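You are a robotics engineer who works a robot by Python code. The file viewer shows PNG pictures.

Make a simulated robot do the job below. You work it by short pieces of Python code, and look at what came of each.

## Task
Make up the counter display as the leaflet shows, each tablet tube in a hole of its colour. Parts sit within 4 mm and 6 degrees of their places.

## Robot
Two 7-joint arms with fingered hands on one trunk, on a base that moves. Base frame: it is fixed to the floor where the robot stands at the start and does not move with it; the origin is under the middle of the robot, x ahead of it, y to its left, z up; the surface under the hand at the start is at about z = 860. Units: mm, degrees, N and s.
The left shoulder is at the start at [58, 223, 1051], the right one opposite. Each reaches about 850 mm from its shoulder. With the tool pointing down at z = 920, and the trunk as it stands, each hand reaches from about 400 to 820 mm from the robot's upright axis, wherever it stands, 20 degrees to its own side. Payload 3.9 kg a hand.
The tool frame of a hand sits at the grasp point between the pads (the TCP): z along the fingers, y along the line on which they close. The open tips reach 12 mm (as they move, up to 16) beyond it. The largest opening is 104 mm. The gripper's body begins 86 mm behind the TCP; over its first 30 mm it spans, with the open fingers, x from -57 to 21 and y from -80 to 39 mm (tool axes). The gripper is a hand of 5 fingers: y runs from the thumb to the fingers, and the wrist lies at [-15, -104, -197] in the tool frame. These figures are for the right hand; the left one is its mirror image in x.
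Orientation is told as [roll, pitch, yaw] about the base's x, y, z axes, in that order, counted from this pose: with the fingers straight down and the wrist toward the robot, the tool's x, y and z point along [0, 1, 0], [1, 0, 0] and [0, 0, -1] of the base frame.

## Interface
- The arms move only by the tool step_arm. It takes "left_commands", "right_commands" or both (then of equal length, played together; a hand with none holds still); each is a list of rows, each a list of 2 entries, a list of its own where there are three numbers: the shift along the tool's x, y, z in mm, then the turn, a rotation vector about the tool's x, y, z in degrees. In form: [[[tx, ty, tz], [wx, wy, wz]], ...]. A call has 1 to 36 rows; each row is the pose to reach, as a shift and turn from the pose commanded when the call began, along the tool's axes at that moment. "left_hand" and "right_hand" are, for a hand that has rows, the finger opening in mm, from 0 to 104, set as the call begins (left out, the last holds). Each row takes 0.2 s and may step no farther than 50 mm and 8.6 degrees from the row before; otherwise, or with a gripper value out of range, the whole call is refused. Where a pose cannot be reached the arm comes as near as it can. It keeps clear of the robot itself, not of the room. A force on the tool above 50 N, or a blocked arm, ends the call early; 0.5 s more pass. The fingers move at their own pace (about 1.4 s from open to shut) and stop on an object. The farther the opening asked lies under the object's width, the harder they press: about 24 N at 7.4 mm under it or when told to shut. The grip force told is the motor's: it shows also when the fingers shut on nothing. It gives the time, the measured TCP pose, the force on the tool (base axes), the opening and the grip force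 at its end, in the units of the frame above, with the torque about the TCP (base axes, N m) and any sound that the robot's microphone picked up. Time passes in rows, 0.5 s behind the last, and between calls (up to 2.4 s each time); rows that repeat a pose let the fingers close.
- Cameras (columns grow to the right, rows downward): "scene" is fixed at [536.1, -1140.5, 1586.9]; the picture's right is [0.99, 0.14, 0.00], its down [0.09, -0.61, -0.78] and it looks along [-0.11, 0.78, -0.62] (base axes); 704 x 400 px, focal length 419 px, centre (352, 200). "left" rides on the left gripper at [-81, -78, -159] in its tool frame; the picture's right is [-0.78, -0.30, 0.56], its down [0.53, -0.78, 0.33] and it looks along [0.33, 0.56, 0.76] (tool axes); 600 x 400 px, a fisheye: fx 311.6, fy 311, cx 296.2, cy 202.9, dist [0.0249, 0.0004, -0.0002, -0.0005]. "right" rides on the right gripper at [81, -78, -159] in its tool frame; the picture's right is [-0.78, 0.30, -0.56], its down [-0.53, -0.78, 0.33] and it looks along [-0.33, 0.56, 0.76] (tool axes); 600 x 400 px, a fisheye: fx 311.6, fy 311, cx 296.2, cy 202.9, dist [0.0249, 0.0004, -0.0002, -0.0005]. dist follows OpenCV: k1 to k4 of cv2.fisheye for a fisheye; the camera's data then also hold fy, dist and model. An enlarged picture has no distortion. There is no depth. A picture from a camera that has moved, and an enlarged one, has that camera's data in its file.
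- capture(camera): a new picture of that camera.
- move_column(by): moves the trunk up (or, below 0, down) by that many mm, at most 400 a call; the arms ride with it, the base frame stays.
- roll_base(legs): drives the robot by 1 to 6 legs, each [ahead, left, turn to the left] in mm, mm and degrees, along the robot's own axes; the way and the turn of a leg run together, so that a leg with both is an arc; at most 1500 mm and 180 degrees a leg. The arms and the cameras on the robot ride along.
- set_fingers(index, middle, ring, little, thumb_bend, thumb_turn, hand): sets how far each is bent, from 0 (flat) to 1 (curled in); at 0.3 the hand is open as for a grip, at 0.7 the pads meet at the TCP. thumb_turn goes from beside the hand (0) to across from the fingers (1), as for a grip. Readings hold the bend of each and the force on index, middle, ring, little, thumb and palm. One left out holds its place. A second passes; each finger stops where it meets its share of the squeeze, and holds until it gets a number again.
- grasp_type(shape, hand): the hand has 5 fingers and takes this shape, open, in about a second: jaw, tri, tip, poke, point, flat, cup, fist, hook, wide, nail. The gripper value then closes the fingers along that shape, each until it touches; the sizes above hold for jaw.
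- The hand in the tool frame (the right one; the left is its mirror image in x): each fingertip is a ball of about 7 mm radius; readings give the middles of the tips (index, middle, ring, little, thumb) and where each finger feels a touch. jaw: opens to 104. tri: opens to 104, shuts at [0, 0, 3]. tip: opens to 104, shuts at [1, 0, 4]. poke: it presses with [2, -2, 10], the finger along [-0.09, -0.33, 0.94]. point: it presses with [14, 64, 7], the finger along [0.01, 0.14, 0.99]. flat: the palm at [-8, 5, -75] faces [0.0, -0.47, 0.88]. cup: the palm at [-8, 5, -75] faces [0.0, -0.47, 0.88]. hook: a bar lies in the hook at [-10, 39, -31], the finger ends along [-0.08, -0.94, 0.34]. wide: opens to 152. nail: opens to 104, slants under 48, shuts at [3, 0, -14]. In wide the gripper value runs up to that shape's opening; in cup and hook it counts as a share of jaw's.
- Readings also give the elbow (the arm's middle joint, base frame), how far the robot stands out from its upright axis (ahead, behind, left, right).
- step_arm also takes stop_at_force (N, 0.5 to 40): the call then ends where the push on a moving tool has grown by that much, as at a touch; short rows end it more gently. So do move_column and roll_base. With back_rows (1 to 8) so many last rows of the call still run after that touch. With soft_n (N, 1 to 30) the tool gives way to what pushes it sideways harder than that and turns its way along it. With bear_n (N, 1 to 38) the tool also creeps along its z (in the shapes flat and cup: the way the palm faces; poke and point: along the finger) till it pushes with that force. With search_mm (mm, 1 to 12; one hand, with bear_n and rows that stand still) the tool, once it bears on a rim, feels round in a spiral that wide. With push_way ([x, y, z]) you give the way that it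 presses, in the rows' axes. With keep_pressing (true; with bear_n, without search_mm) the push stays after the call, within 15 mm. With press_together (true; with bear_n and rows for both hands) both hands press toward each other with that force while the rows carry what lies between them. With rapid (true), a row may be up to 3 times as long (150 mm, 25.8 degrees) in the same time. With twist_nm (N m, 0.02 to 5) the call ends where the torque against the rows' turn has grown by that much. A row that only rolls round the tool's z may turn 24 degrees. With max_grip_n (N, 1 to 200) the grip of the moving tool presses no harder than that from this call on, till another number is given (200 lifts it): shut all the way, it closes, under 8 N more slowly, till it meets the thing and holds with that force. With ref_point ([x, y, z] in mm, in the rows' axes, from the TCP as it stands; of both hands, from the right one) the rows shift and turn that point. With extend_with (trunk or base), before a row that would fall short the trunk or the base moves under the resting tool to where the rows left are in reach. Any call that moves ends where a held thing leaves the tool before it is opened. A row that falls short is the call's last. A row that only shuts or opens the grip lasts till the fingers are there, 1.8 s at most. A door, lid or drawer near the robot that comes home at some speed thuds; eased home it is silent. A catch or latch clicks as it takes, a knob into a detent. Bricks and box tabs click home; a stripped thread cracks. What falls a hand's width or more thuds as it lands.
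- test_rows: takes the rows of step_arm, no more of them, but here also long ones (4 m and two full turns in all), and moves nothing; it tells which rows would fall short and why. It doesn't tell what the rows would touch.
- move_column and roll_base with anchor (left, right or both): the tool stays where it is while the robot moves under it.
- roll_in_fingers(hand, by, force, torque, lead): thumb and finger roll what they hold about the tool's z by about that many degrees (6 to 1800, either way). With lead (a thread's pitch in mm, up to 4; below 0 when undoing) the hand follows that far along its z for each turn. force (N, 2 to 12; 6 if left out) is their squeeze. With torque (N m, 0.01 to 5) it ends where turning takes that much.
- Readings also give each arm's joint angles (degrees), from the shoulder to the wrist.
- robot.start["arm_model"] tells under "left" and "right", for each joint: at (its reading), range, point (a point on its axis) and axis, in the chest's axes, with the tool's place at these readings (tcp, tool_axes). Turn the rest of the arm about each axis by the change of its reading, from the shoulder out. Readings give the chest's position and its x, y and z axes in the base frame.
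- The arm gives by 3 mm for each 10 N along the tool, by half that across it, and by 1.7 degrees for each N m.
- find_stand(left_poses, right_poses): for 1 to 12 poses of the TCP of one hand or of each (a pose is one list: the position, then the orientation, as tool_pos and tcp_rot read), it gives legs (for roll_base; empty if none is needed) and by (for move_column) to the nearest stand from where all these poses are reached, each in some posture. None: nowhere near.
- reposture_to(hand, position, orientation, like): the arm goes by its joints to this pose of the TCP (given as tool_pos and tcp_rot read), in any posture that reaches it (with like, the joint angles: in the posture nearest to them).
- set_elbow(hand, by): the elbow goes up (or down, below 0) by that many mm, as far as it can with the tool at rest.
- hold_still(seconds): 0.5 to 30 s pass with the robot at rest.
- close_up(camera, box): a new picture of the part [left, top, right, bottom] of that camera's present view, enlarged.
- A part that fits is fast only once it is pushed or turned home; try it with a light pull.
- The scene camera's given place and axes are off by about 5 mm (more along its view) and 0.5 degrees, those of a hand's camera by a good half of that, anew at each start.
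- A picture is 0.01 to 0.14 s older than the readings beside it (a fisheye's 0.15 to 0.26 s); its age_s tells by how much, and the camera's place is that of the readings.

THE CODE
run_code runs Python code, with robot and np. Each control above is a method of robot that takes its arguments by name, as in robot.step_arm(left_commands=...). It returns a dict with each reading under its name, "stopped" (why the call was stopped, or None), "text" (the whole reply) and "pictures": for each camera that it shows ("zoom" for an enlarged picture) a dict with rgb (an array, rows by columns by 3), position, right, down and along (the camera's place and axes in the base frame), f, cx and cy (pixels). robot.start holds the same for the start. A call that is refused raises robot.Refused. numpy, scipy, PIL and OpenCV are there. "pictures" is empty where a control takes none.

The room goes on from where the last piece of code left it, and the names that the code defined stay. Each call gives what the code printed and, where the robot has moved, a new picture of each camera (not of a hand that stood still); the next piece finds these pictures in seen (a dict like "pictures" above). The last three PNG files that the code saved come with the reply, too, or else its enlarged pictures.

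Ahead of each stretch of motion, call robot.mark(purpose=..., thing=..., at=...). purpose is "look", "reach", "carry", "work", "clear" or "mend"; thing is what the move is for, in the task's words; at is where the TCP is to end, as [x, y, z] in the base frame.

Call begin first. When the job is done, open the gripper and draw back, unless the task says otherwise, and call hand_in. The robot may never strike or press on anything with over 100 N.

Request:
begin()

```text
The code runs in /workdir/runs/start0.
time: 0.0
left_tool_pos: [515.3, 246.0, 1103.3]
left_tcp_rot: [0.0, 0.1, -0.1]
left_wrist_force: [0.3, -0.9, 0.1]
left_ft_torque: [0.01, -0.01, 0.0]
left_width: 103.7
left_finger_force: 0.0
left_shape: jaw
left_bend: [0.3, 0.3, 0.3, 0.3, 0.3, 0.97]
left_finger forces: [0.0, 0.0, 0.0, 0.0, 0.0, 0.1]
left_fingertips: [[-5.9, 58.3, 3.3], [11.2, 59.6, 4.5], [28.0, 60.2, -0.1], [42.4, 57.3, -18.7], [-0.3, -58.8, 2.0]]
left_joint angles: [101.7, 42.3, -41.7, 100.6, 67.2, -115.3, 42.2]
left_elbow: [308.1, 431.9, 1075.4]
right_tool_pos: [407.9, -153.3, 1108.7]
right_tcp_rot: [0.0, 0.2, -0.1]
right_wrist_force: [0.2, 0.3, 0.3]
right_ft_torque: [0.0, -0.01, 0.02]
right_width: 103.6
right_finger_force: 0.0
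right_shape: jaw
right_bend: [0.3, 0.3, 0.3, 0.3, 0.3, 0.97]
right_finger forces: [0.1, 0.0, 0.0, 0.1, 0.0, 0.0]
right_fingertips: [[5.9, 57.7, 2.8], [-10.9, 58.7, 3.6], [-28.1, 58.7, -0.4], [-43.4, 57.1, -18.7], [0.6, -58.5, 1.9]]
right_joint angles: [123.6, 43.3, -62.7, 118.2, 90.1, -110.5, 72.7]
right_elbow: [282.5, -436.2, 1161.9]
trunk travel left (down, up): [-175.0, 216.0]
robot x, y, heading: [0.4, 1.0, 0.2]
stands out: [591.0, 424.0, 515.0, 509.0]
chest position: [19.9, 0.8, 1057.0]
chest axes: [[0.9857, 0.0, -0.1684], [0.0, 1.0, -0.0002], [0.1684, 0.0002, 0.9857]]
at 0 s; pictures: scene, right, left
```

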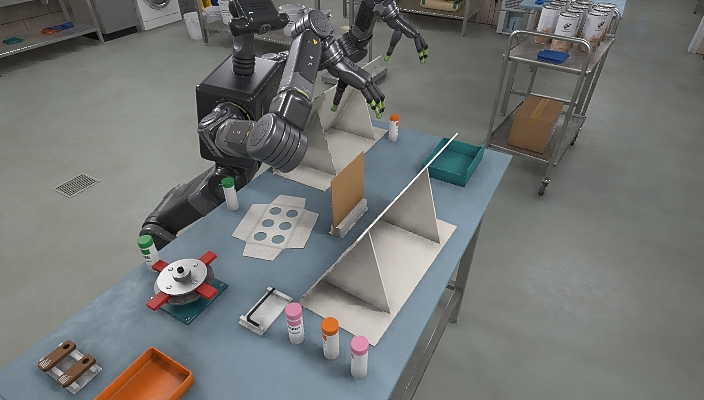

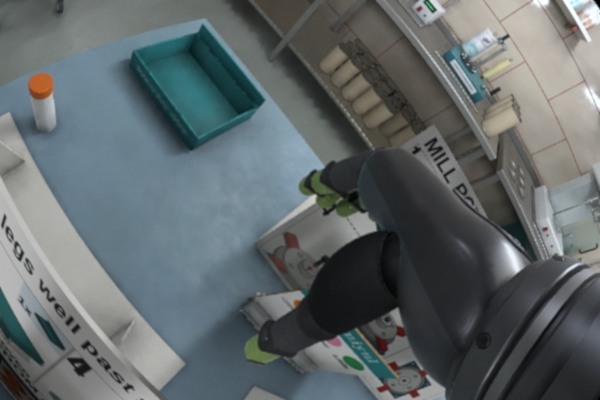

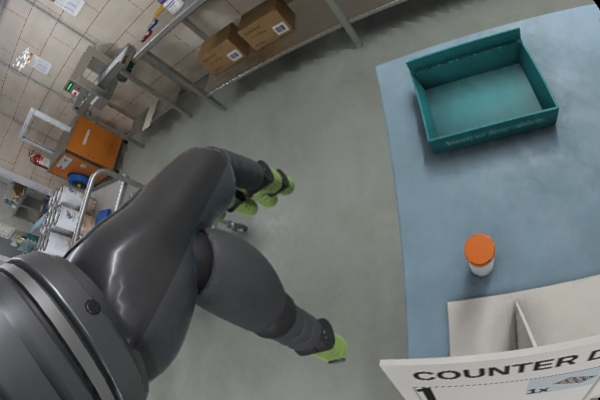

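```python
from PIL import Image
import cv2, json
print(robot.start.keys())
for k,v in robot.start['pictures'].items():
    print(k,{a:b for a,b in v.items() if a!='rgb'})
print(robot.start['arm_model'])
def save(p,name,scale=1):
    im=Image.fromarray(p['rgb'] if isinstance(p,dict) else p)
    if scale!=1: im=im.resize((int(im.width*scale),int(im.height*scale)),Image.LANCZOS)
    im.save(name)
r=robot.close_up(camera='scene',box=[220,130,400,280]); print(r['text']); z1=r['pictures']['zoom']; save(z1,'a.png')
print({a:b for a,b in z1.items() if a!='rgb'}, z1['rgb'].shape)
r=robot.close_up(camera='scene',box=[360,100,520,210]); z2=r['pictures']['zoom']; save(z2,'b.png')
r=robot.close_up(camera='scene',box=[230,270,410,390]); z3=r['pictures']['zoom']; save(z3,'c.png')
```

```text
dict_keys(['stopped', 'text', 'time', 'left_tool_pos', 'left_tcp_rot', 'left_wrist_force', 'left_ft_torque', 'left_width', 'left_finger_force', 'left_shape', 'left_bend', 'left_finger forces', 'left_fingertips', 'left_joint angles', 'left_elbow', 'right_tool_pos', 'right_tcp_rot', 'right_wrist_force', 'right_ft_torque', 'right_width', 'right_finger_force', 'right_shape', 'right_bend', 'right_finger forces', 'right_fingertips', 'right_joint angles', 'right_elbow', 'trunk travel left (down, up)', 'robot x, y, heading', 'stands out', 'chest position', 'chest axes', 'pictures', 'arm_model'])
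scene {'position': array([  536.1, -1140.5,  1586.9]), 'right': array([0.9895, 0.1444, 0.    ]), 'down': array([ 0.0896, -0.6136, -0.7845]), 'along': array([-0.1133,  0.7763, -0.6201]), 'f': 418.9, 'cx': 352.0, 'cy': 200.0, 'age_s': 0.05}
right {'position': array([ 329.3,  -74.7, 1268.2]), 'right': array([ 0.2949, -0.7776,  0.5554]), 'down': array([-0.777 , -0.5335, -0.3342]), 'along': array([ 0.5562, -0.3329, -0.7614]), 'f': 311.6, 'cx': 296.2, 'cy': 202.9, 'fy': 311.0, 'dist': array([ 0.0249,  0.0004, -0.0002, -0.0005]), 'model': 'fisheye', 'age_s': 0.248}
left {'position': array([ 437.2,  166.4, 1263.4]), 'right': array([-0.2957, -0.7758, -0.5574]), 'down': array([-0.7772,  0.5346, -0.3317]), 'along': array([ 0.5553,  0.3353, -0.761 ]), 'f': 311.6, 'cx': 296.2, 'cy': 202.9, 'fy': 311.0, 'dist': array([ 0.0249,  0.0004, -0.0002, -0.0005]), 'model': 'fisheye', 'age_s': 0.212}
{'left': {'at': [101.68, 42.34, -41.72, 100.59, 67.16, -115.26, 42.19], 'range': [[-66.0, 170.0], [-23.0, 147.0], [-147.0, 147.0], [2.0, 144.0], [-164.0, 164.0], [-115.0, 115.0], [-172.0, 172.0]], 'point': [[38.0, 153.3, 0.4], [38.0, 222.8, 0.4], [109.1, 289.0, 15.3], [280.7, 433.6, 66.4], [310.4, 386.3, 147.9], [340.9, 261.4, 308.3], [381.0, 261.4, 270.7]], 'axis': [[0.0, -1.0, -0.0002], [-0.2043, -0.0002, 0.9789], [-0.7236, -0.6735, -0.1511], [0.628, -0.5516, -0.5489], [-0.1485, 0.6075, -0.7803], [-0.4602, -0.7409, -0.4892], [-0.7282, -0.0002, 0.6853]], 'slides': [False, False, False, False, False, False, False], 'tcp': [477.2, 246.4, 131.6], 'tool_axes': [[-0.0001, 1.0, 0.0001], [0.9856, 0.0001, 0.1691], [0.1691, 0.0001, -0.9856]]}, 'right': {'at': [123.56, 43.3, -62.68, 118.22, 90.07, -110.54, 72.74], 'range': [[-66.0, 170.0], [-23.0, 147.0], [-147.0, 147.0], [2.0, 144.0], [-164.0, 164.0], [-115.0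, 115.0], [-172.0, 172.0]], 'point': [[38.0, -153.8, 0.4], [38.0, -223.3, 0.3], [97.5, -290.7, 40.0], [241.5, -435.0, 146.9], [248.3, -354.5, 203.7], [235.2, -170.7, 294.9], [275.3, -170.7, 257.3]], 'axis': [[0.0, -1.0, -0.0002], [0.5544, 0.0002, -0.8322], [0.6057, -0.6859, 0.4034], [-0.7545, -0.3342, 0.5648], [-0.0638, 0.8939, 0.4436], [0.6541, -0.2983, 0.6951], [0.7282, -0.0003, -0.6853]], 'slides': [False, False, False, False, False, False, False], 'tcp': [371.5, -155.7, 118.2], 'tool_axes': [[0.0013, 1.0, 0.0009], [0.9856, -0.0015, 0.1691], [0.1691, 0.0007, -0.9856]]}}
2.67 times; it has an f, cx and cy of its own
{'position': array([  536.1, -1140.5,  1586.9]), 'right': array([0.9895, 0.1444, 0.    ]), 'down': array([ 0.0896, -0.6136, -0.7845]), 'along': array([-0.1133,  0.7763, -0.6201]), 'f': 1117.0, 'cx': 464.0, 'cy': 186.7, 'age_s': 0.05} (400, 704, 3)
at 0 s; pictures: a.png, b.png, c.png
```

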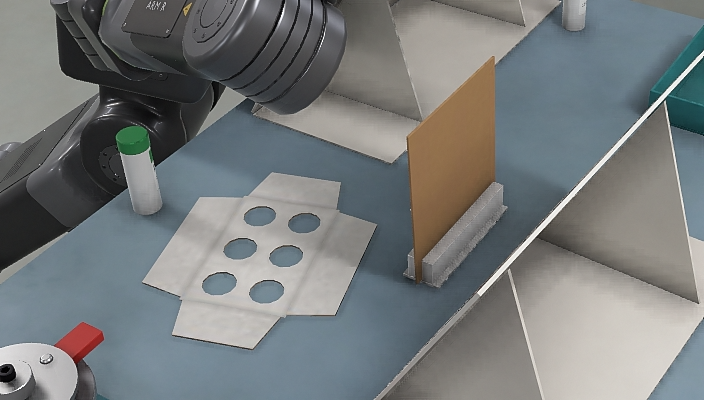

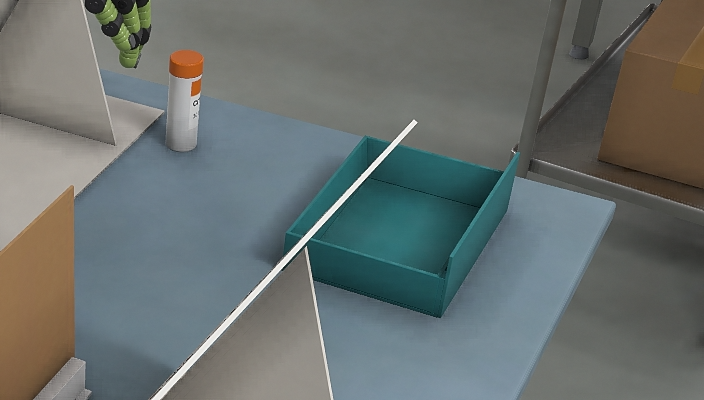

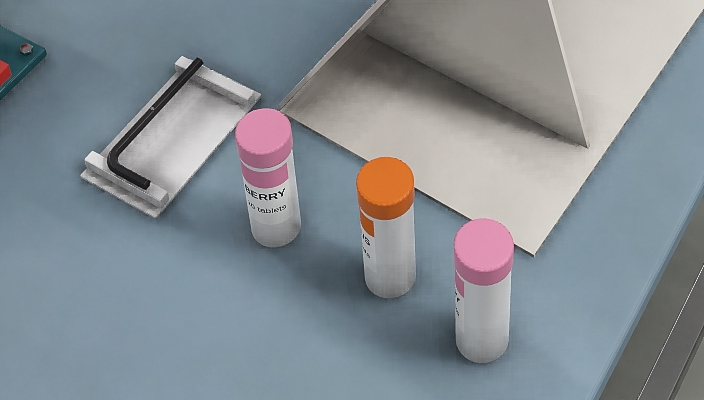

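```python
r=robot.close_up(camera='right',box=[0,130,260,400]); z1=r['pictures']['zoom']; save(z1,'a.png'); print(r['text'],{a:b for a,b in z1.items() if a!='rgb'})
r=robot.close_up(camera='left',box=[360,250,600,400]); z2=r['pictures']['zoom']; save(z2,'b.png')
r=robot.close_up(camera='right',box=[220,240,460,400]); z3=r['pictures']['zoom']; save(z3,'c.png')
```

```text
1.24 times; it has an f, cx and cy of its own {'position': array([ 329.3,  -74.7, 1268.2]), 'right': array([ 0.2949, -0.7776,  0.5554]), 'down': array([-0.777 , -0.5335, -0.3342]), 'along': array([ 0.5562, -0.3329, -0.7614]), 'f': 385.7, 'cx': 645.3, 'cy': 150.2, 'age_s': 0.248}
at 0 s; pictures: a.png, b.png, c.png
```

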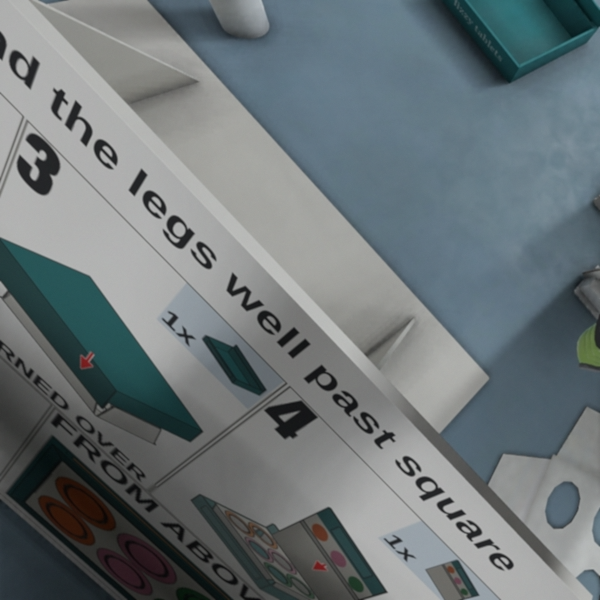

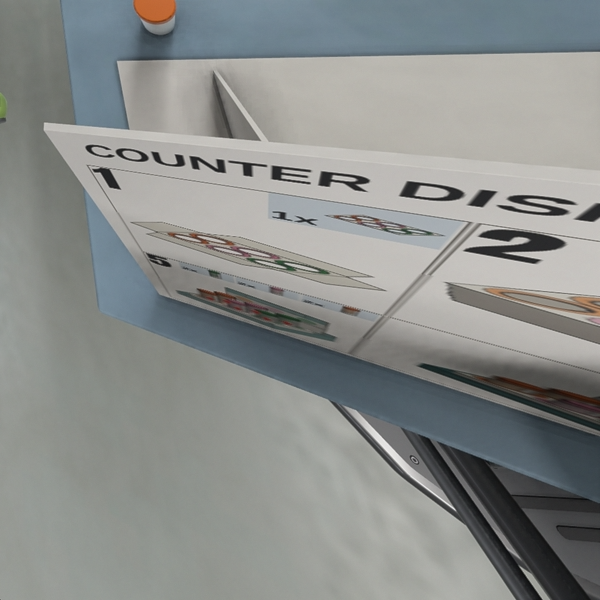

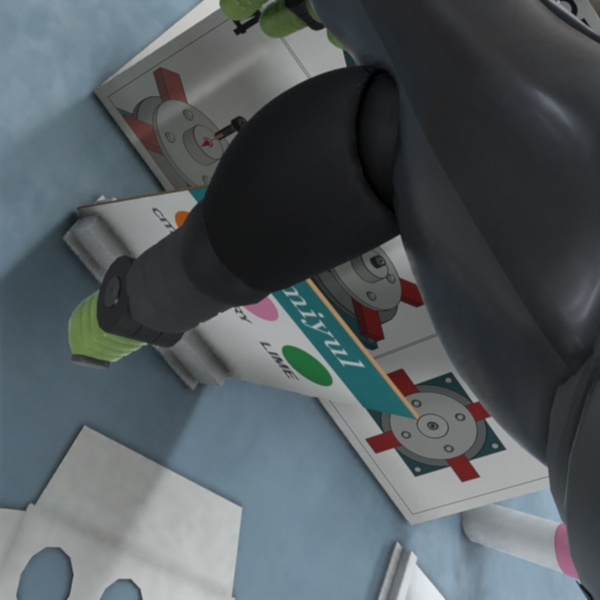

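```python
def ray(p,u,v):
    if p.get('model')=='fisheye':
        x=(u-p['cx'])/p['f']; y=(v-p['cy'])/p['fy']
        td=np.hypot(x,y); k=p['dist']; t=td
        for i in range(20):
            t=td/(1+k[0]*t**2+k[1]*t**4+k[2]*t**6+k[3]*t**8)
        s=np.sin(t)/td if td>1e-9 else 1
        d=x*s*p['right']+y*s*p['down']+np.cos(t)*p['along']
    else:
        d=(u-p['cx'])/p['f']*p['right']+(v-p['cy'])/p['f']*p['down']+p['along']
    return np.array(p['position'],float), d/np.linalg.norm(d)
def proj(p,P):
    P=np.asarray(P,float)-p['position']
    x=P@p['right']; y=P@p['down']; z=P@p['along']
    if p.get('model')=='fisheye':
        rr=np.hypot(x,y); t=np.arctan2(rr,z); k=p['dist']
        td=t*(1+k[0]*t**2+k[1]*t**4+k[2]*t**6+k[3]*t**8)
        rr=np.maximum(rr,1e-9)
        return np.stack([p['cx']+p['f']*td*x/rr, p['cy']+p['fy']*td*y/rr],-1)
    zz=np.where(z>1e-6,z,1e-6)
    return np.stack([p['cx']+p['f']*x/zz, p['cy']+p['f']*y/zz],-1)
def onz(p,u,v,z):
    o,d=ray(p,u,v); return o+d*(z-o[2])/d[2]
def onplane(p,u,v,P0,n):
    o,d=ray(p,u,v); return o+d*((np.array(P0)-o)@n)/(d@n)
def tri(*obs):
    A=np.zeros((3,3)); b=np.zeros(3)
    for p,u,v in obs:
        o,d=ray(p,u,v); M=np.eye(3)-np.outer(d,d); A+=M; b+=M@o
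    X=np.linalg.solve(A,b)
    res=[np.linalg.norm(np.cross(X-ray(p,u,v)[0],ray(p,u,v)[1])) for p,u,v in obs]
    return X,np.round(res,1)
def rect(p,O,U,V,w,h,s=2.0):
    a,b=np.meshgrid(np.arange(int(w*s))/s,np.arange(int(h*s))/s)
    P=np.array(O,float)+a[...,None]*np.array(U,float)+b[...,None]*np.array(V,float)
    uv=proj(p,P).astype(np.float32)
    return cv2.remap(p['rgb'],uv[...,0],uv[...,1],cv2.INTER_CUBIC)
def zoom(cam,box):
    return robot.close_up(camera=cam,box=[int(b) for b in box])['pictures']['zoom']
np.set_printoptions(precision=1,suppress=True)
S0=robot.start['pictures']
zl=zoom('left',[360,250,600,400]); zr=zoom('right',[0,130,260,400])
zs=zoom('scene',[260,50,420,200]); save(zs,'a.png',1.5)
save(S0['scene'],'b.png',2)
print('base corners',onz(zl,118,62,862),onz(zr,488,378,862),onz(zr,150,0,862))
print('table',onz(zl,100,310,860),onz(zl,600,500,860),onz(zl,62,0,860))
```

```text
base corners [475.5 201.7 862. ] [ 321.4 -188.1  862. ] [474.3 189.2 862. ]
table [293.3 333.5 860. ] [202.5 109.7 860. ] [567.7 221.5 860. ]
at 0 s; pictures: a.png, b.png
```

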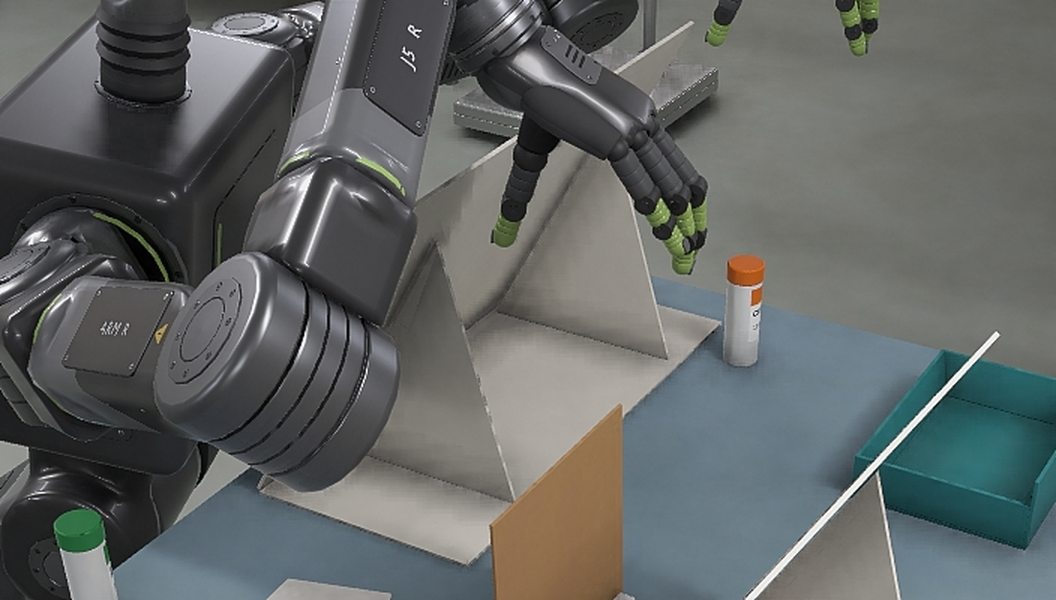

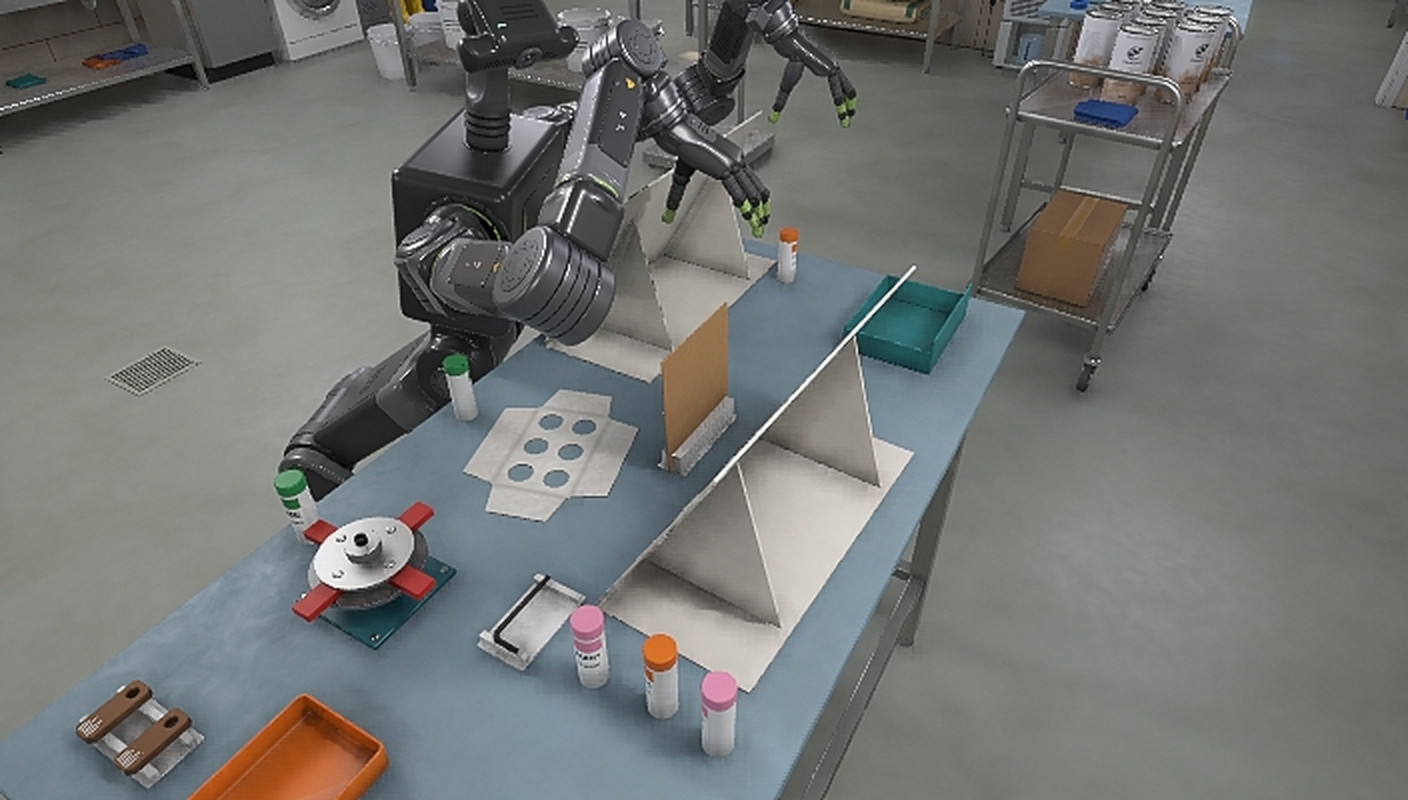

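```python
def topview(p,x0,x1,y0,y1,z=860,s=1.0,grid=100):
    # image: right = -y, down = -x
    im=rect(p,[x1,y1,z],[0,-1,0],[-1,0,0],y1-y0,x1-x0,s).copy()
    for x in range(int(np.ceil(x0/grid)*grid),int(x1)+1,grid):
        v=int((x1-x)*s); cv2.line(im,(0,v),(im.shape[1],v),(255,255,0),1); cv2.putText(im,f'x{x}',(2,v-2),0,0.4,(255,255,0),1)
    for y in range(int(np.ceil(y0/grid)*grid),int(y1)+1,grid):
        u=int((y1-y)*s); cv2.line(im,(u,0),(u,im.shape[0]),(255,255,0),1); cv2.putText(im,f'y{y}',(u+2,12),0,0.4,(255,255,0),1)
    return im
save(topview(S0['scene'],-100,900,-1000,400),'a.png')
print('left top corner',tri((zs,693/1.5,21/1.5),(zl,45,124)))
print('base corner L',tri((zs,720/1.5,322/1.5),(zl,118,62)))
print('base corner R',tri((zs,471/1.5,565/1.5),(zr,488,378)))
print('base corner RF',onz(zs,259/1.5,492/1.5,862))
print('leaflet bottom L',onz(zl,160,294,862), onz(zl,600,433,862))
```

```text
left top corner (array([ 437.1,  220.6, 1111.4]), array([3.5, 3.5]))
base corner L (array([473.9, 202.5, 848.5]), array([2.9, 2.9]))
base corner R (array([ 320.8, -190.9,  852. ]), array([0.4, 0.4]))
base corner RF [ 146.3 -136.9  862. ]
leaflet bottom L [298.1 274.1 862. ] [224.6  89.1 862. ]
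at 0 s; pictures: a.png
```

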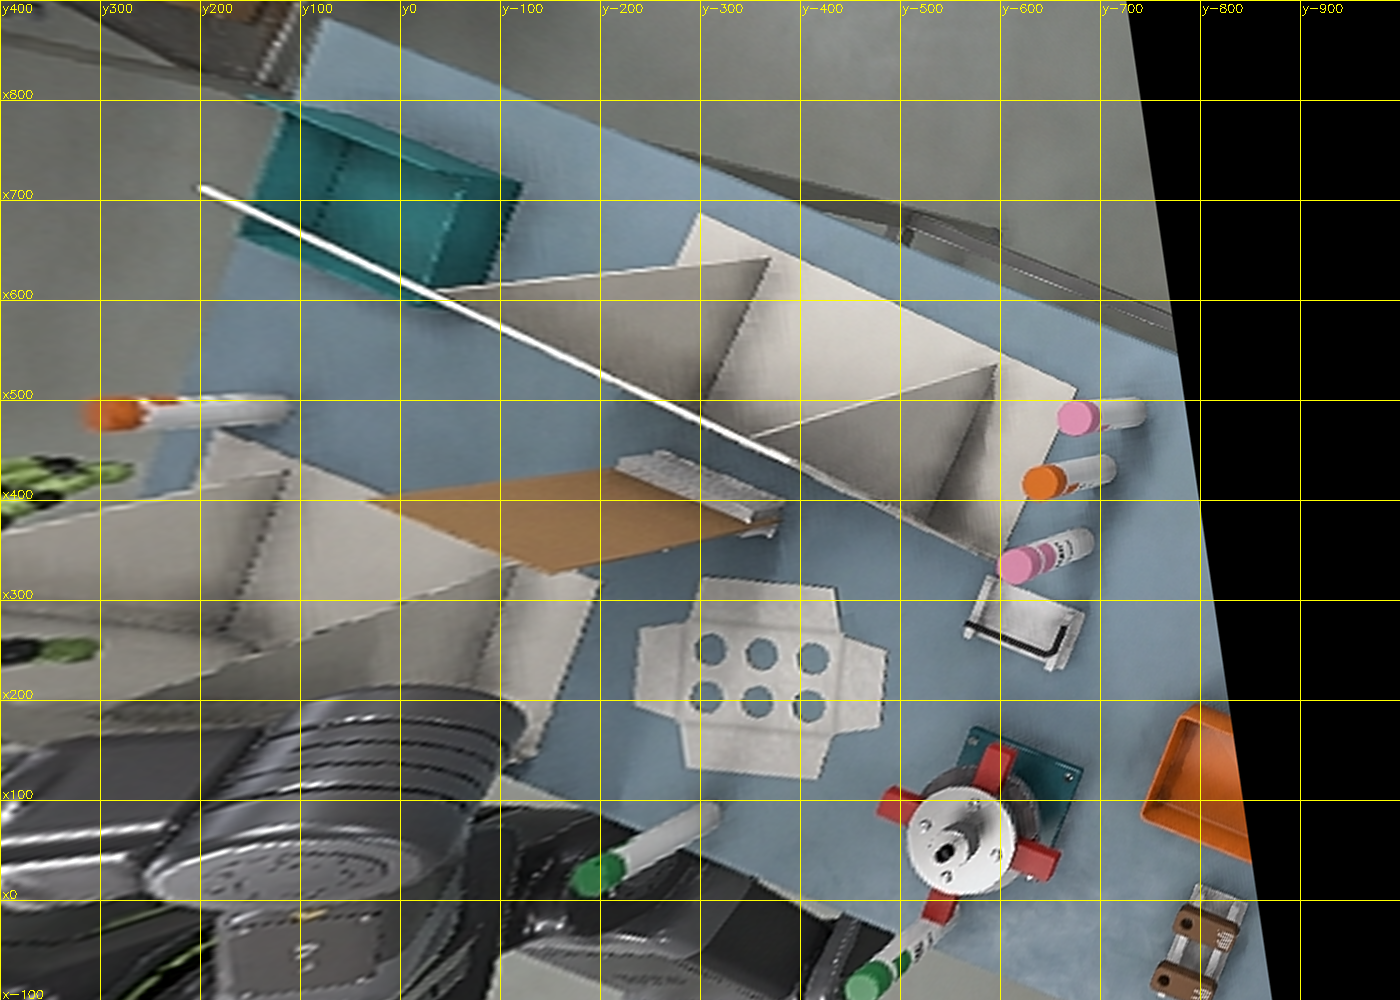

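```python
zt=852
BL=onz(zl,160,294,zt); B2=onz(zl,600,433,zt)
U=(B2-BL)/np.linalg.norm(B2-BL)
print(BL,B2,U, np.degrees(np.arctan2(U[0],-U[1])))
nh=np.array([-U[1],U[0],0])
TL=onplane(zl,45,124,BL,U); print(TL,nh)
V=(BL-TL); Hh=np.linalg.norm(V); V/=Hh; print(Hh,V*100)
def mosaic(pics,O,U,V,w,h,s):
    a,b=np.meshgrid(np.arange(int(w*s))/s,np.arange(int(h*s))/s)
    P=np.array(O,float)+a[...,None]*np.array(U,float)+b[...,None]*np.array(V,float)
    out=np.zeros(P.shape[:2]+(3,),np.uint8)
    for p in pics:
        uv=proj(p,P).astype(np.float32)
        H_,W_=p['rgb'].shape[:2]
        m=(uv[...,0]>1)&(uv[...,0]<W_-2)&(uv[...,1]>1)&(uv[...,1]<H_-2)
        im=cv2.remap(p['rgb'],uv[...,0],uv[...,1],cv2.INTER_CUBIC)
        out[m]=im[m]
    return out
pl=[zoom('left',b) for b in ([300,200,600,400],[400,300,600,400],[500,330,600,400],[440,340,540,400],[540,360,600,400])]
pr=[zoom('right',b) for b in ([0,100,300,400],[0,200,200,400],[0,250,100,350],[0,320,80,400],[60,330,130,400],[0,340,40,400])]
for p in pl+pr: print(p['f'],p['cx'],p['cy'],p['rgb'].shape)
save(mosaic(pl,TL,U,V,440,Hh,3),'a.png'); save(mosaic(pr,TL,U,V,440,Hh,3),'b.png')
```

```text
[294.7 276.8 852. ] [219.3  87.2 852. ] [-0.4 -0.9  0. ] -21.672028078615007
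[ 440.5  218.9 1117.4] [ 0.9 -0.4  0. ]
308.2768914272464 [-47.3  18.8 -86.1]
278.1 3.6 3.6 (600, 600, 3)
331.4 -110.8 -110.8 (600, 600, 3)
365.8 -184.5 -184.5 (600, 600, 3)
941.1 -498.4 -383.0 (600, 600, 3)
415.6 -291.6 -291.6 (600, 600, 3)
355.6 594.9 189.1 (600, 600, 3)
442.6 740.6 55.7 (600, 600, 3)
768.3 1157.2 -55.2 (600, 600, 3)
742.4 1242.2 -288.8 (600, 600, 3)
1230.9 1365.4 -564.2 (600, 600, 3)
1130.4 1891.8 -677.4 (600, 600, 3)
at 0 s; pictures: a.png, b.png
```

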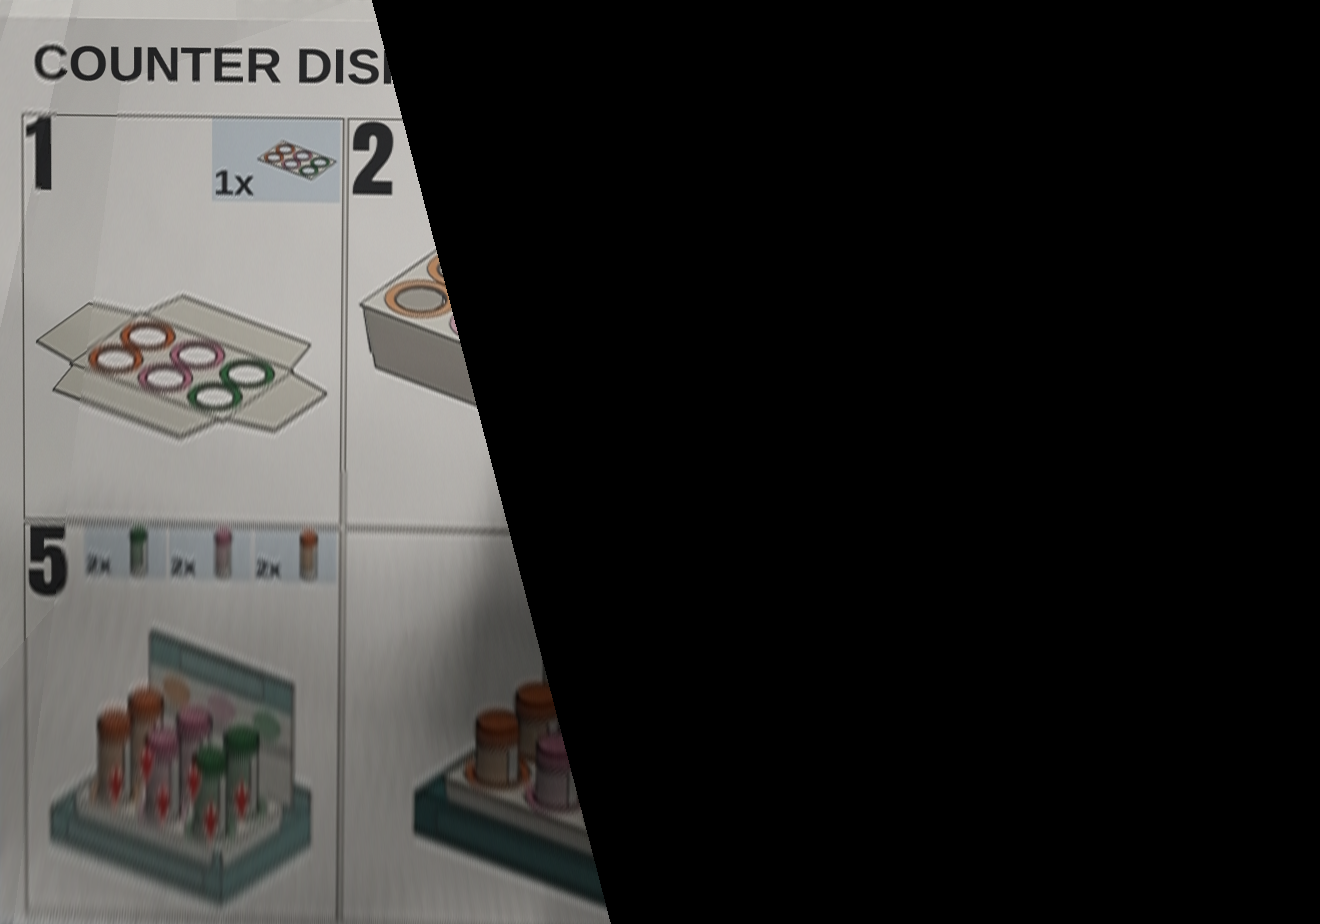

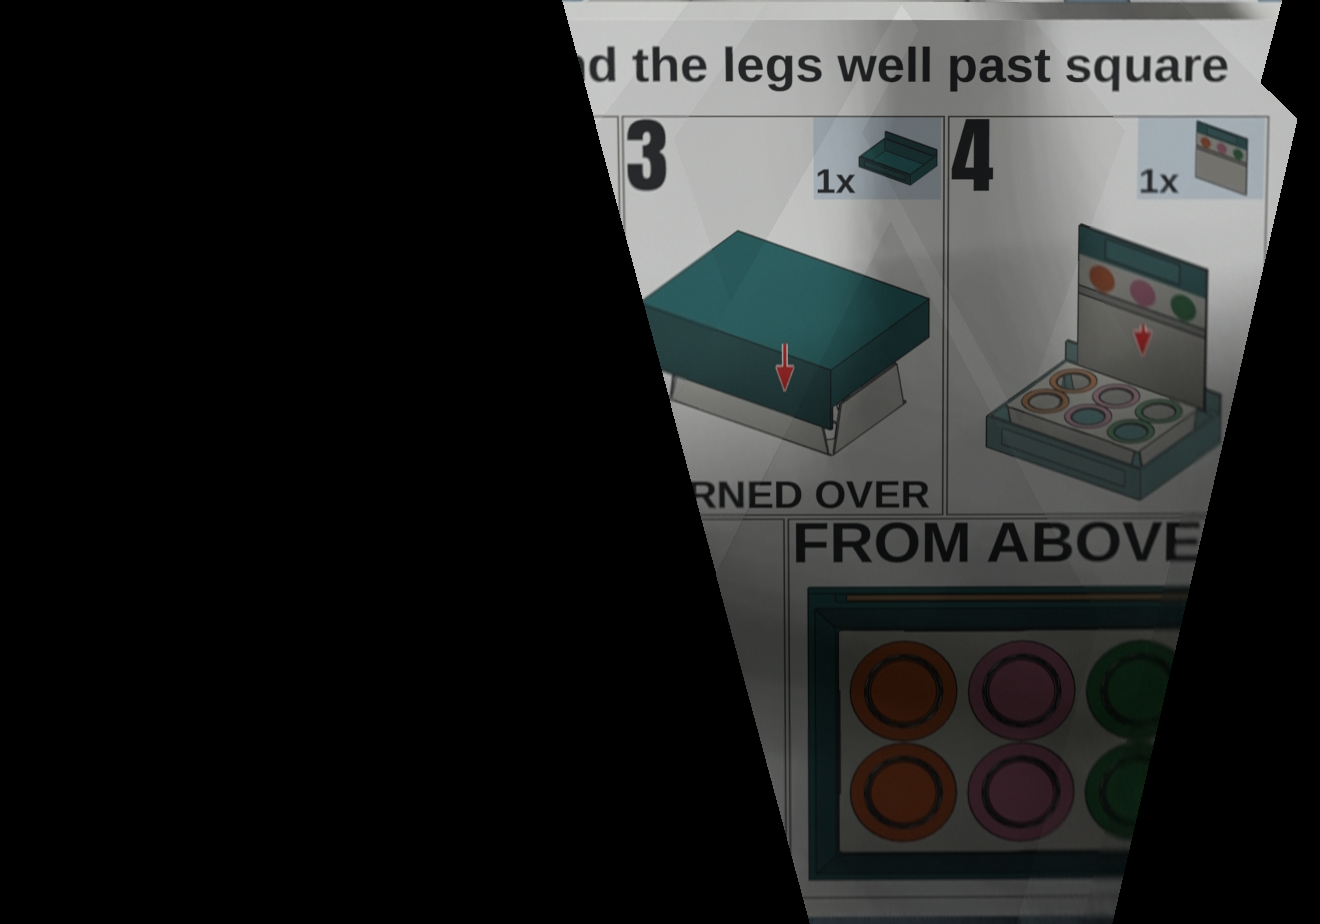

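```python
tl=zoom('left',[395,20,565,160]); save(tl,'a.png',1.6)
tr_=zoom('right',[120,10,275,160]); save(tr_,'b.png',1.6)
si=zoom('scene',[222,192,330,264]); save(si,'c.png',1.8)
```

```text
at 0 s; pictures: a.png, b.png, c.png
```

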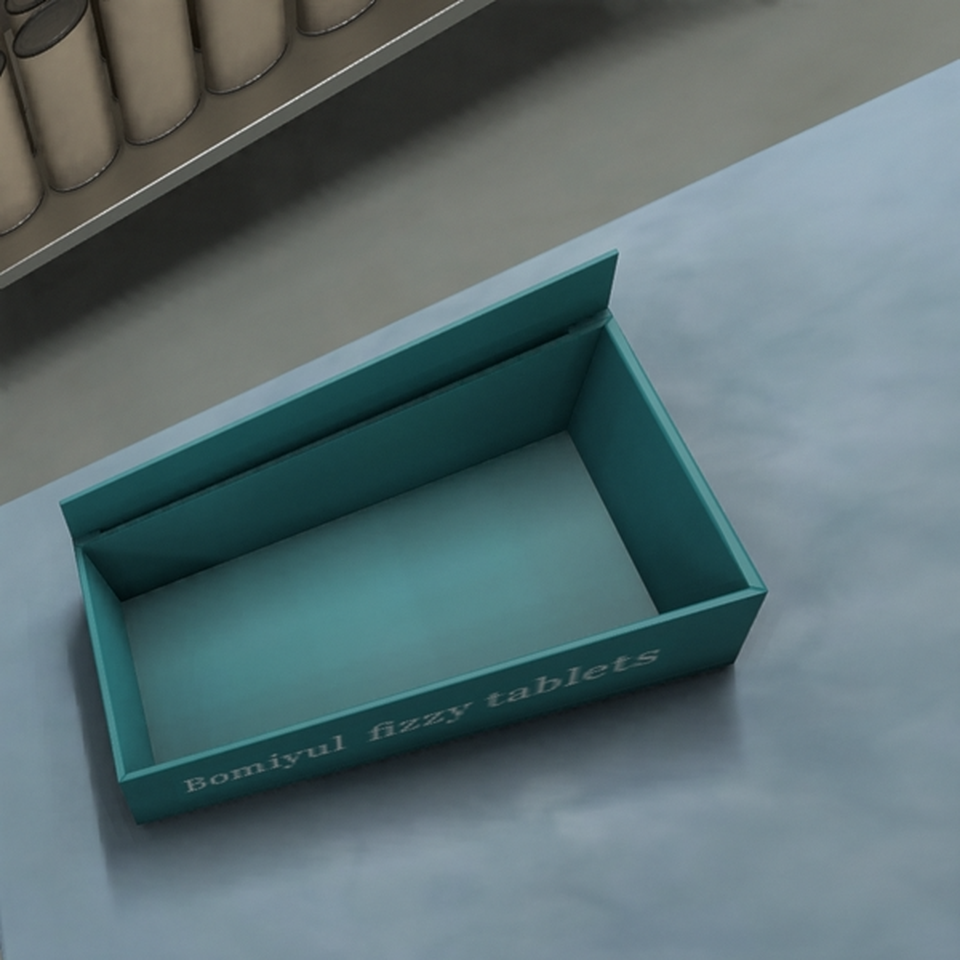

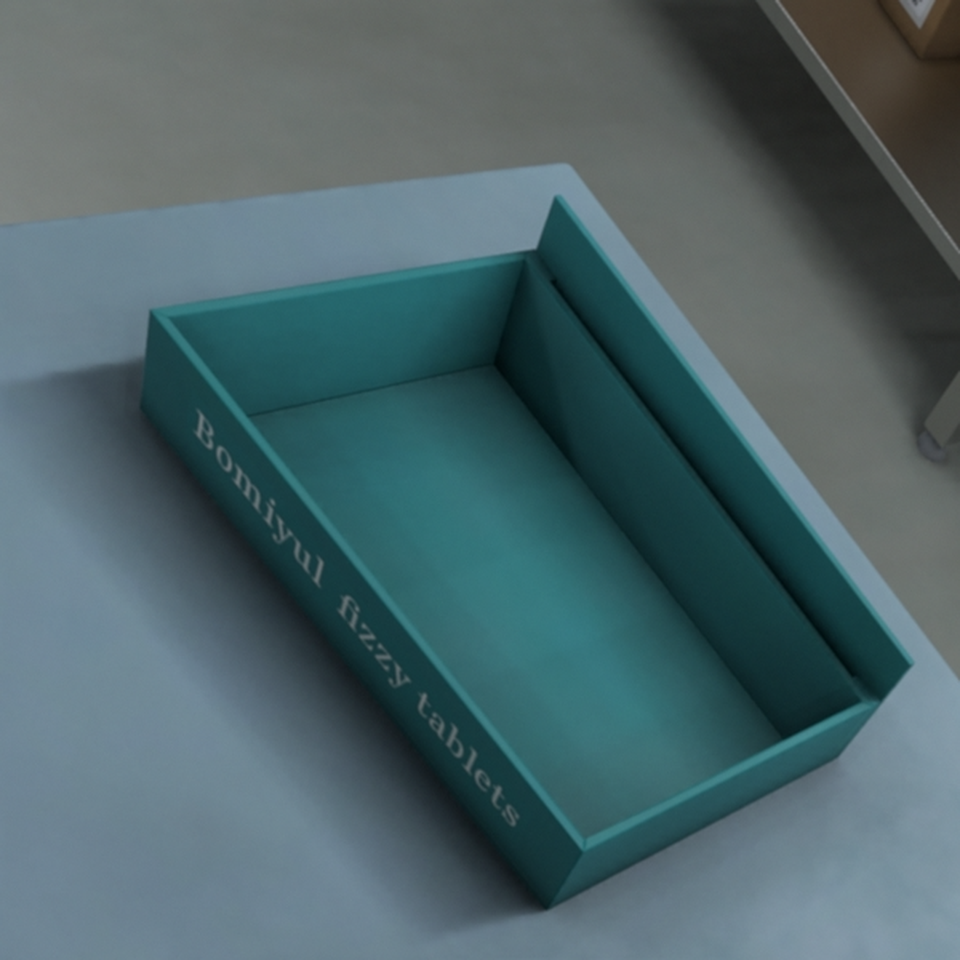

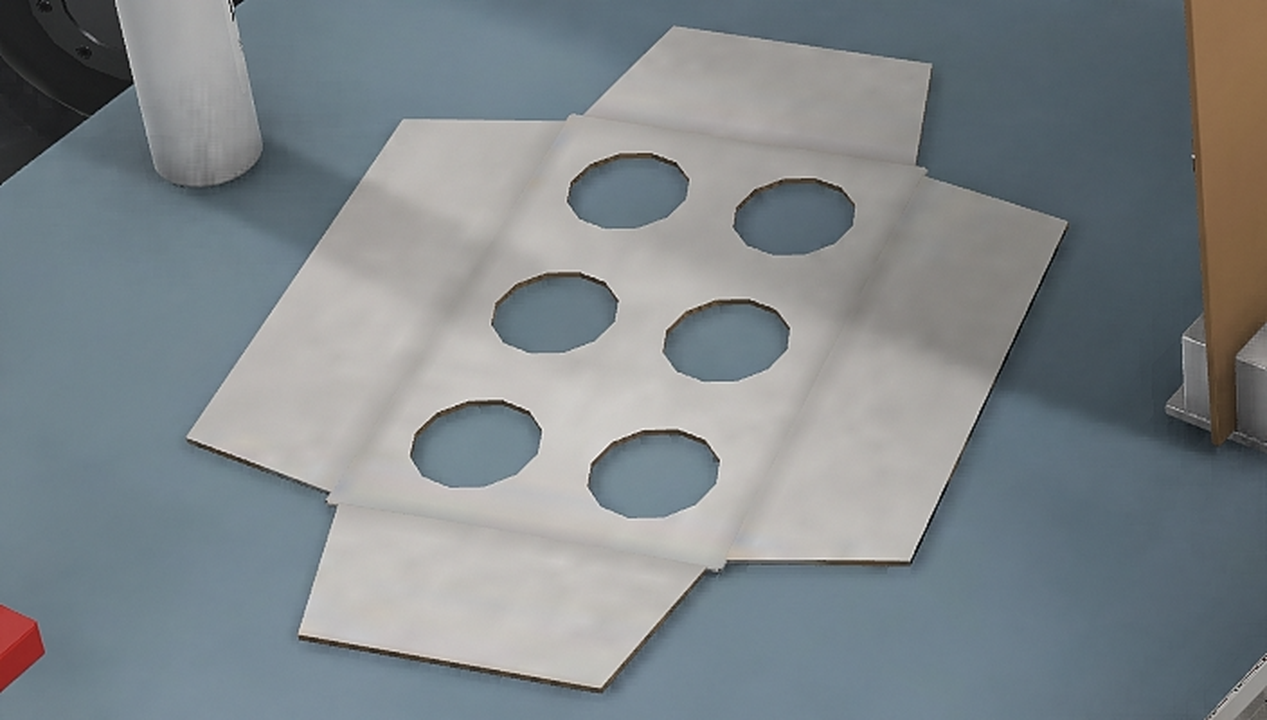

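```python
k=1.6
pts={'FLtop':((119,781),(150,311)),'FRtop':((767,590),(585,850)),'FLbot':((137,824),(141,408)),'FRbot':((734,663),(548,908)),
'BLhigh':((61,501),(556,196)),'BRhigh':((617,250),(914,662)),'BLin':((82,547),(526,259)),'BLfloor':((122,601),(496,364)),'BRmid':((611,316),(881,701)),'BLmid':((74,544),(536,250)),
'slotL':((100,531),(553,281)),'slotR':((570,330),(856,680))}
T={}
for n,(a,b) in pts.items():
    T[n],res=tri((tl,a[0]/k,a[1]/k),(tr_,b[0]/k,b[1]/k)); print(n,T[n],res)
print(np.linalg.norm(T['FLtop']-T['FRtop']),np.linalg.norm(T['FLtop']-T['BLmid']),np.linalg.norm(T['slotL']-T['slotR']))
k=1.8
ins={'a':(674,27),'b':(932,64),'c':(917,164),'d':(926,169),'e':(1068,221),'f':(911,561),'g':(722,568),'h':(602,687),'i':(299,634),'j':(328,499),'k':(187,437),'l':(403,120),'m':(571,114),
'h1':(628,191),'h2':(794,217),'h3':(555,313),'h4':(727,341),'h5':(476,444),'h6':(654,474)}
for z in (853,):
    I={n:onz(si,a[0]/k,a[1]/k,z) for n,a in ins.items()}
    for n in I: print(n,I[n])
for a,b in ['md','dg','gj','jm','ab','ef','hi','kl',('h1','h2'),('h1','h3'),('h3','h5')]:
    print(a,b,np.linalg.norm(I[a]-I[b]).round(1), np.degrees(np.arctan2(*(I[b]-I[a])[[1,0]])).round(1))
zri=zoom('right',[200,330,330,400]); save(zri,'a.png',1.5)
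sh=zoom('scene',[315,145,385,245]); save(sh,'b.png',2)
```

```text
FLtop [665.4 115.4 896. ] [0.6 0.6]
FRtop [596.5 -59.2 894.8] [1.2 1.2]
FLbot [665.4 115.5 858.4] [1. 1.]
FRbot [595.9 -58.7 858.1] [1.6 1.6]
BLhigh [790.6  64.1 919.5] [0.9 0.9]
BRhigh [ 723.6 -110.   917.6] [1.7 1.7]
BLin [782.6  64.5 897.1] [1.8 1.8]
BLfloor [771.2  59.3 862.5] [1.7 1.7]
BRmid [ 719.9 -108.8  895.5] [3.1 3.1]
BLmid [789.6  65.1 895.9] [2.8 2.8]
slotL [784.3  54.7 896.2] [1.5 1.5]
slotR [724.1 -98.6 894.4] [1.3 1.3]
187.6439010796261 134.0142769351977 164.69592802135102
a [ 194.  -227.3  853. ]
b [ 271.3 -233.4  853. ]
c [ 277.5 -277.7  853. ]
d [ 280.4 -279.4  853. ]
e [ 323.6 -295.5  853. ]
f [ 311.9 -428.3  853. ]
g [ 266.4 -437.4  853. ]
h [ 248.8 -480.3  853. ]
i [ 171.1 -474.   853. ]
j [ 162.1 -428.   853. ]
k [ 118.7 -411.5  853. ]
l [ 131.  -279.5  853. ]
m [ 176.6 -270.2  853. ]
h1 [ 202.  -300.4  853. ]
h2 [ 249.7 -304.6  853. ]
h3 [ 197.3 -351.9  853. ]
h4 [ 245.2 -356.   853. ]
h5 [ 192.5 -403.3  853. ]
h6 [ 240.4 -407.5  853. ]
m d 104.2 -5.1
d g 158.6 -95.1
g j 104.7 174.9
j m 158.5 84.7
a b 77.5 -4.5
e f 133.3 -95.1
h i 77.9 175.3
k l 132.5 84.7
h1 h2 47.9 -5.0
h1 h3 51.7 -95.2
h3 h5 51.7 -95.4
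at 0 s; pictures: a.png, b.png
```

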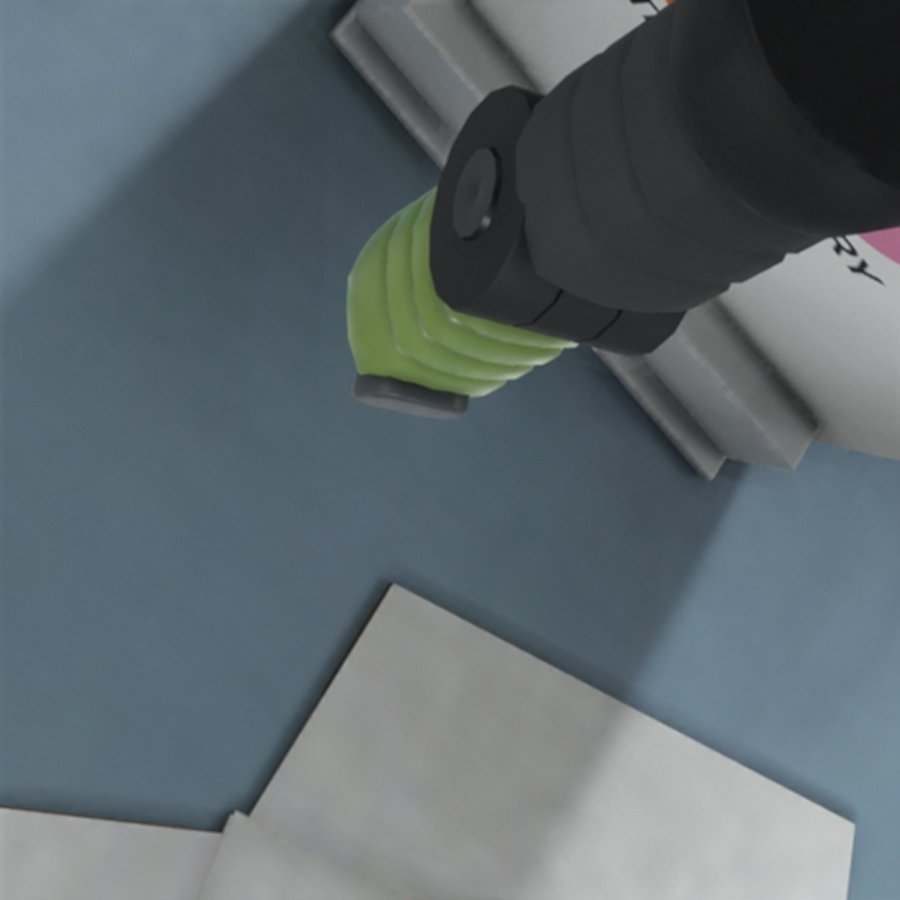

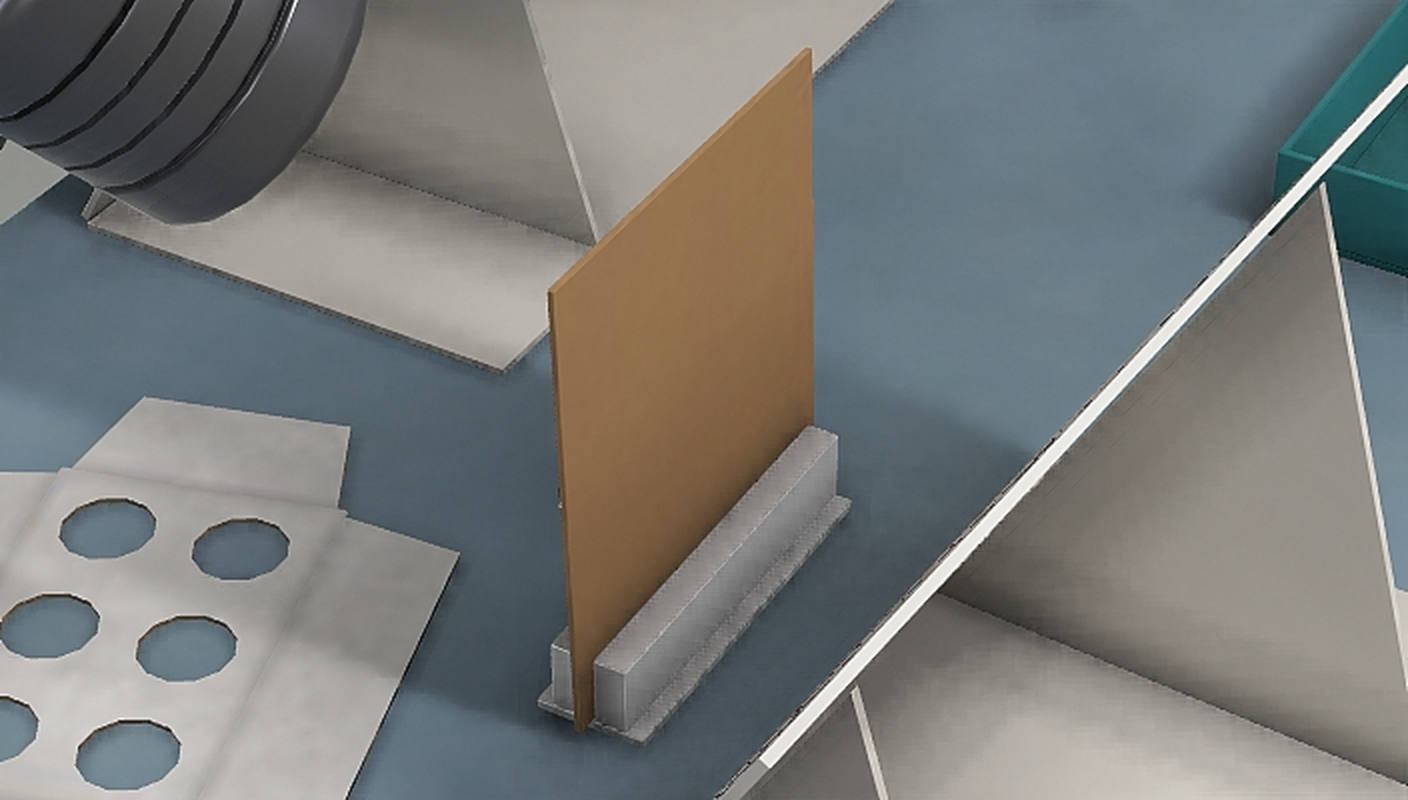

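```python
a1=zoom('right',[235,315,305,385]); a2=zoom('right',[292,155,372,235]); a3=zoom('left',[295,315,360,380]); a4=zoom('left',[225,150,305,230])
save(np.vstack([np.hstack([a1['rgb'],a2['rgb']]),np.hstack([a3['rgb'],a4['rgb']])]),'a.png')
a5=zoom('scene',[322,55,402,122]); save(a5,'b.png',2)
a6=zoom('scene',[378,10,438,70]); save(a6,'c.png',2)
```

```text
at 0 s; pictures: a.png, b.png, c.png
```

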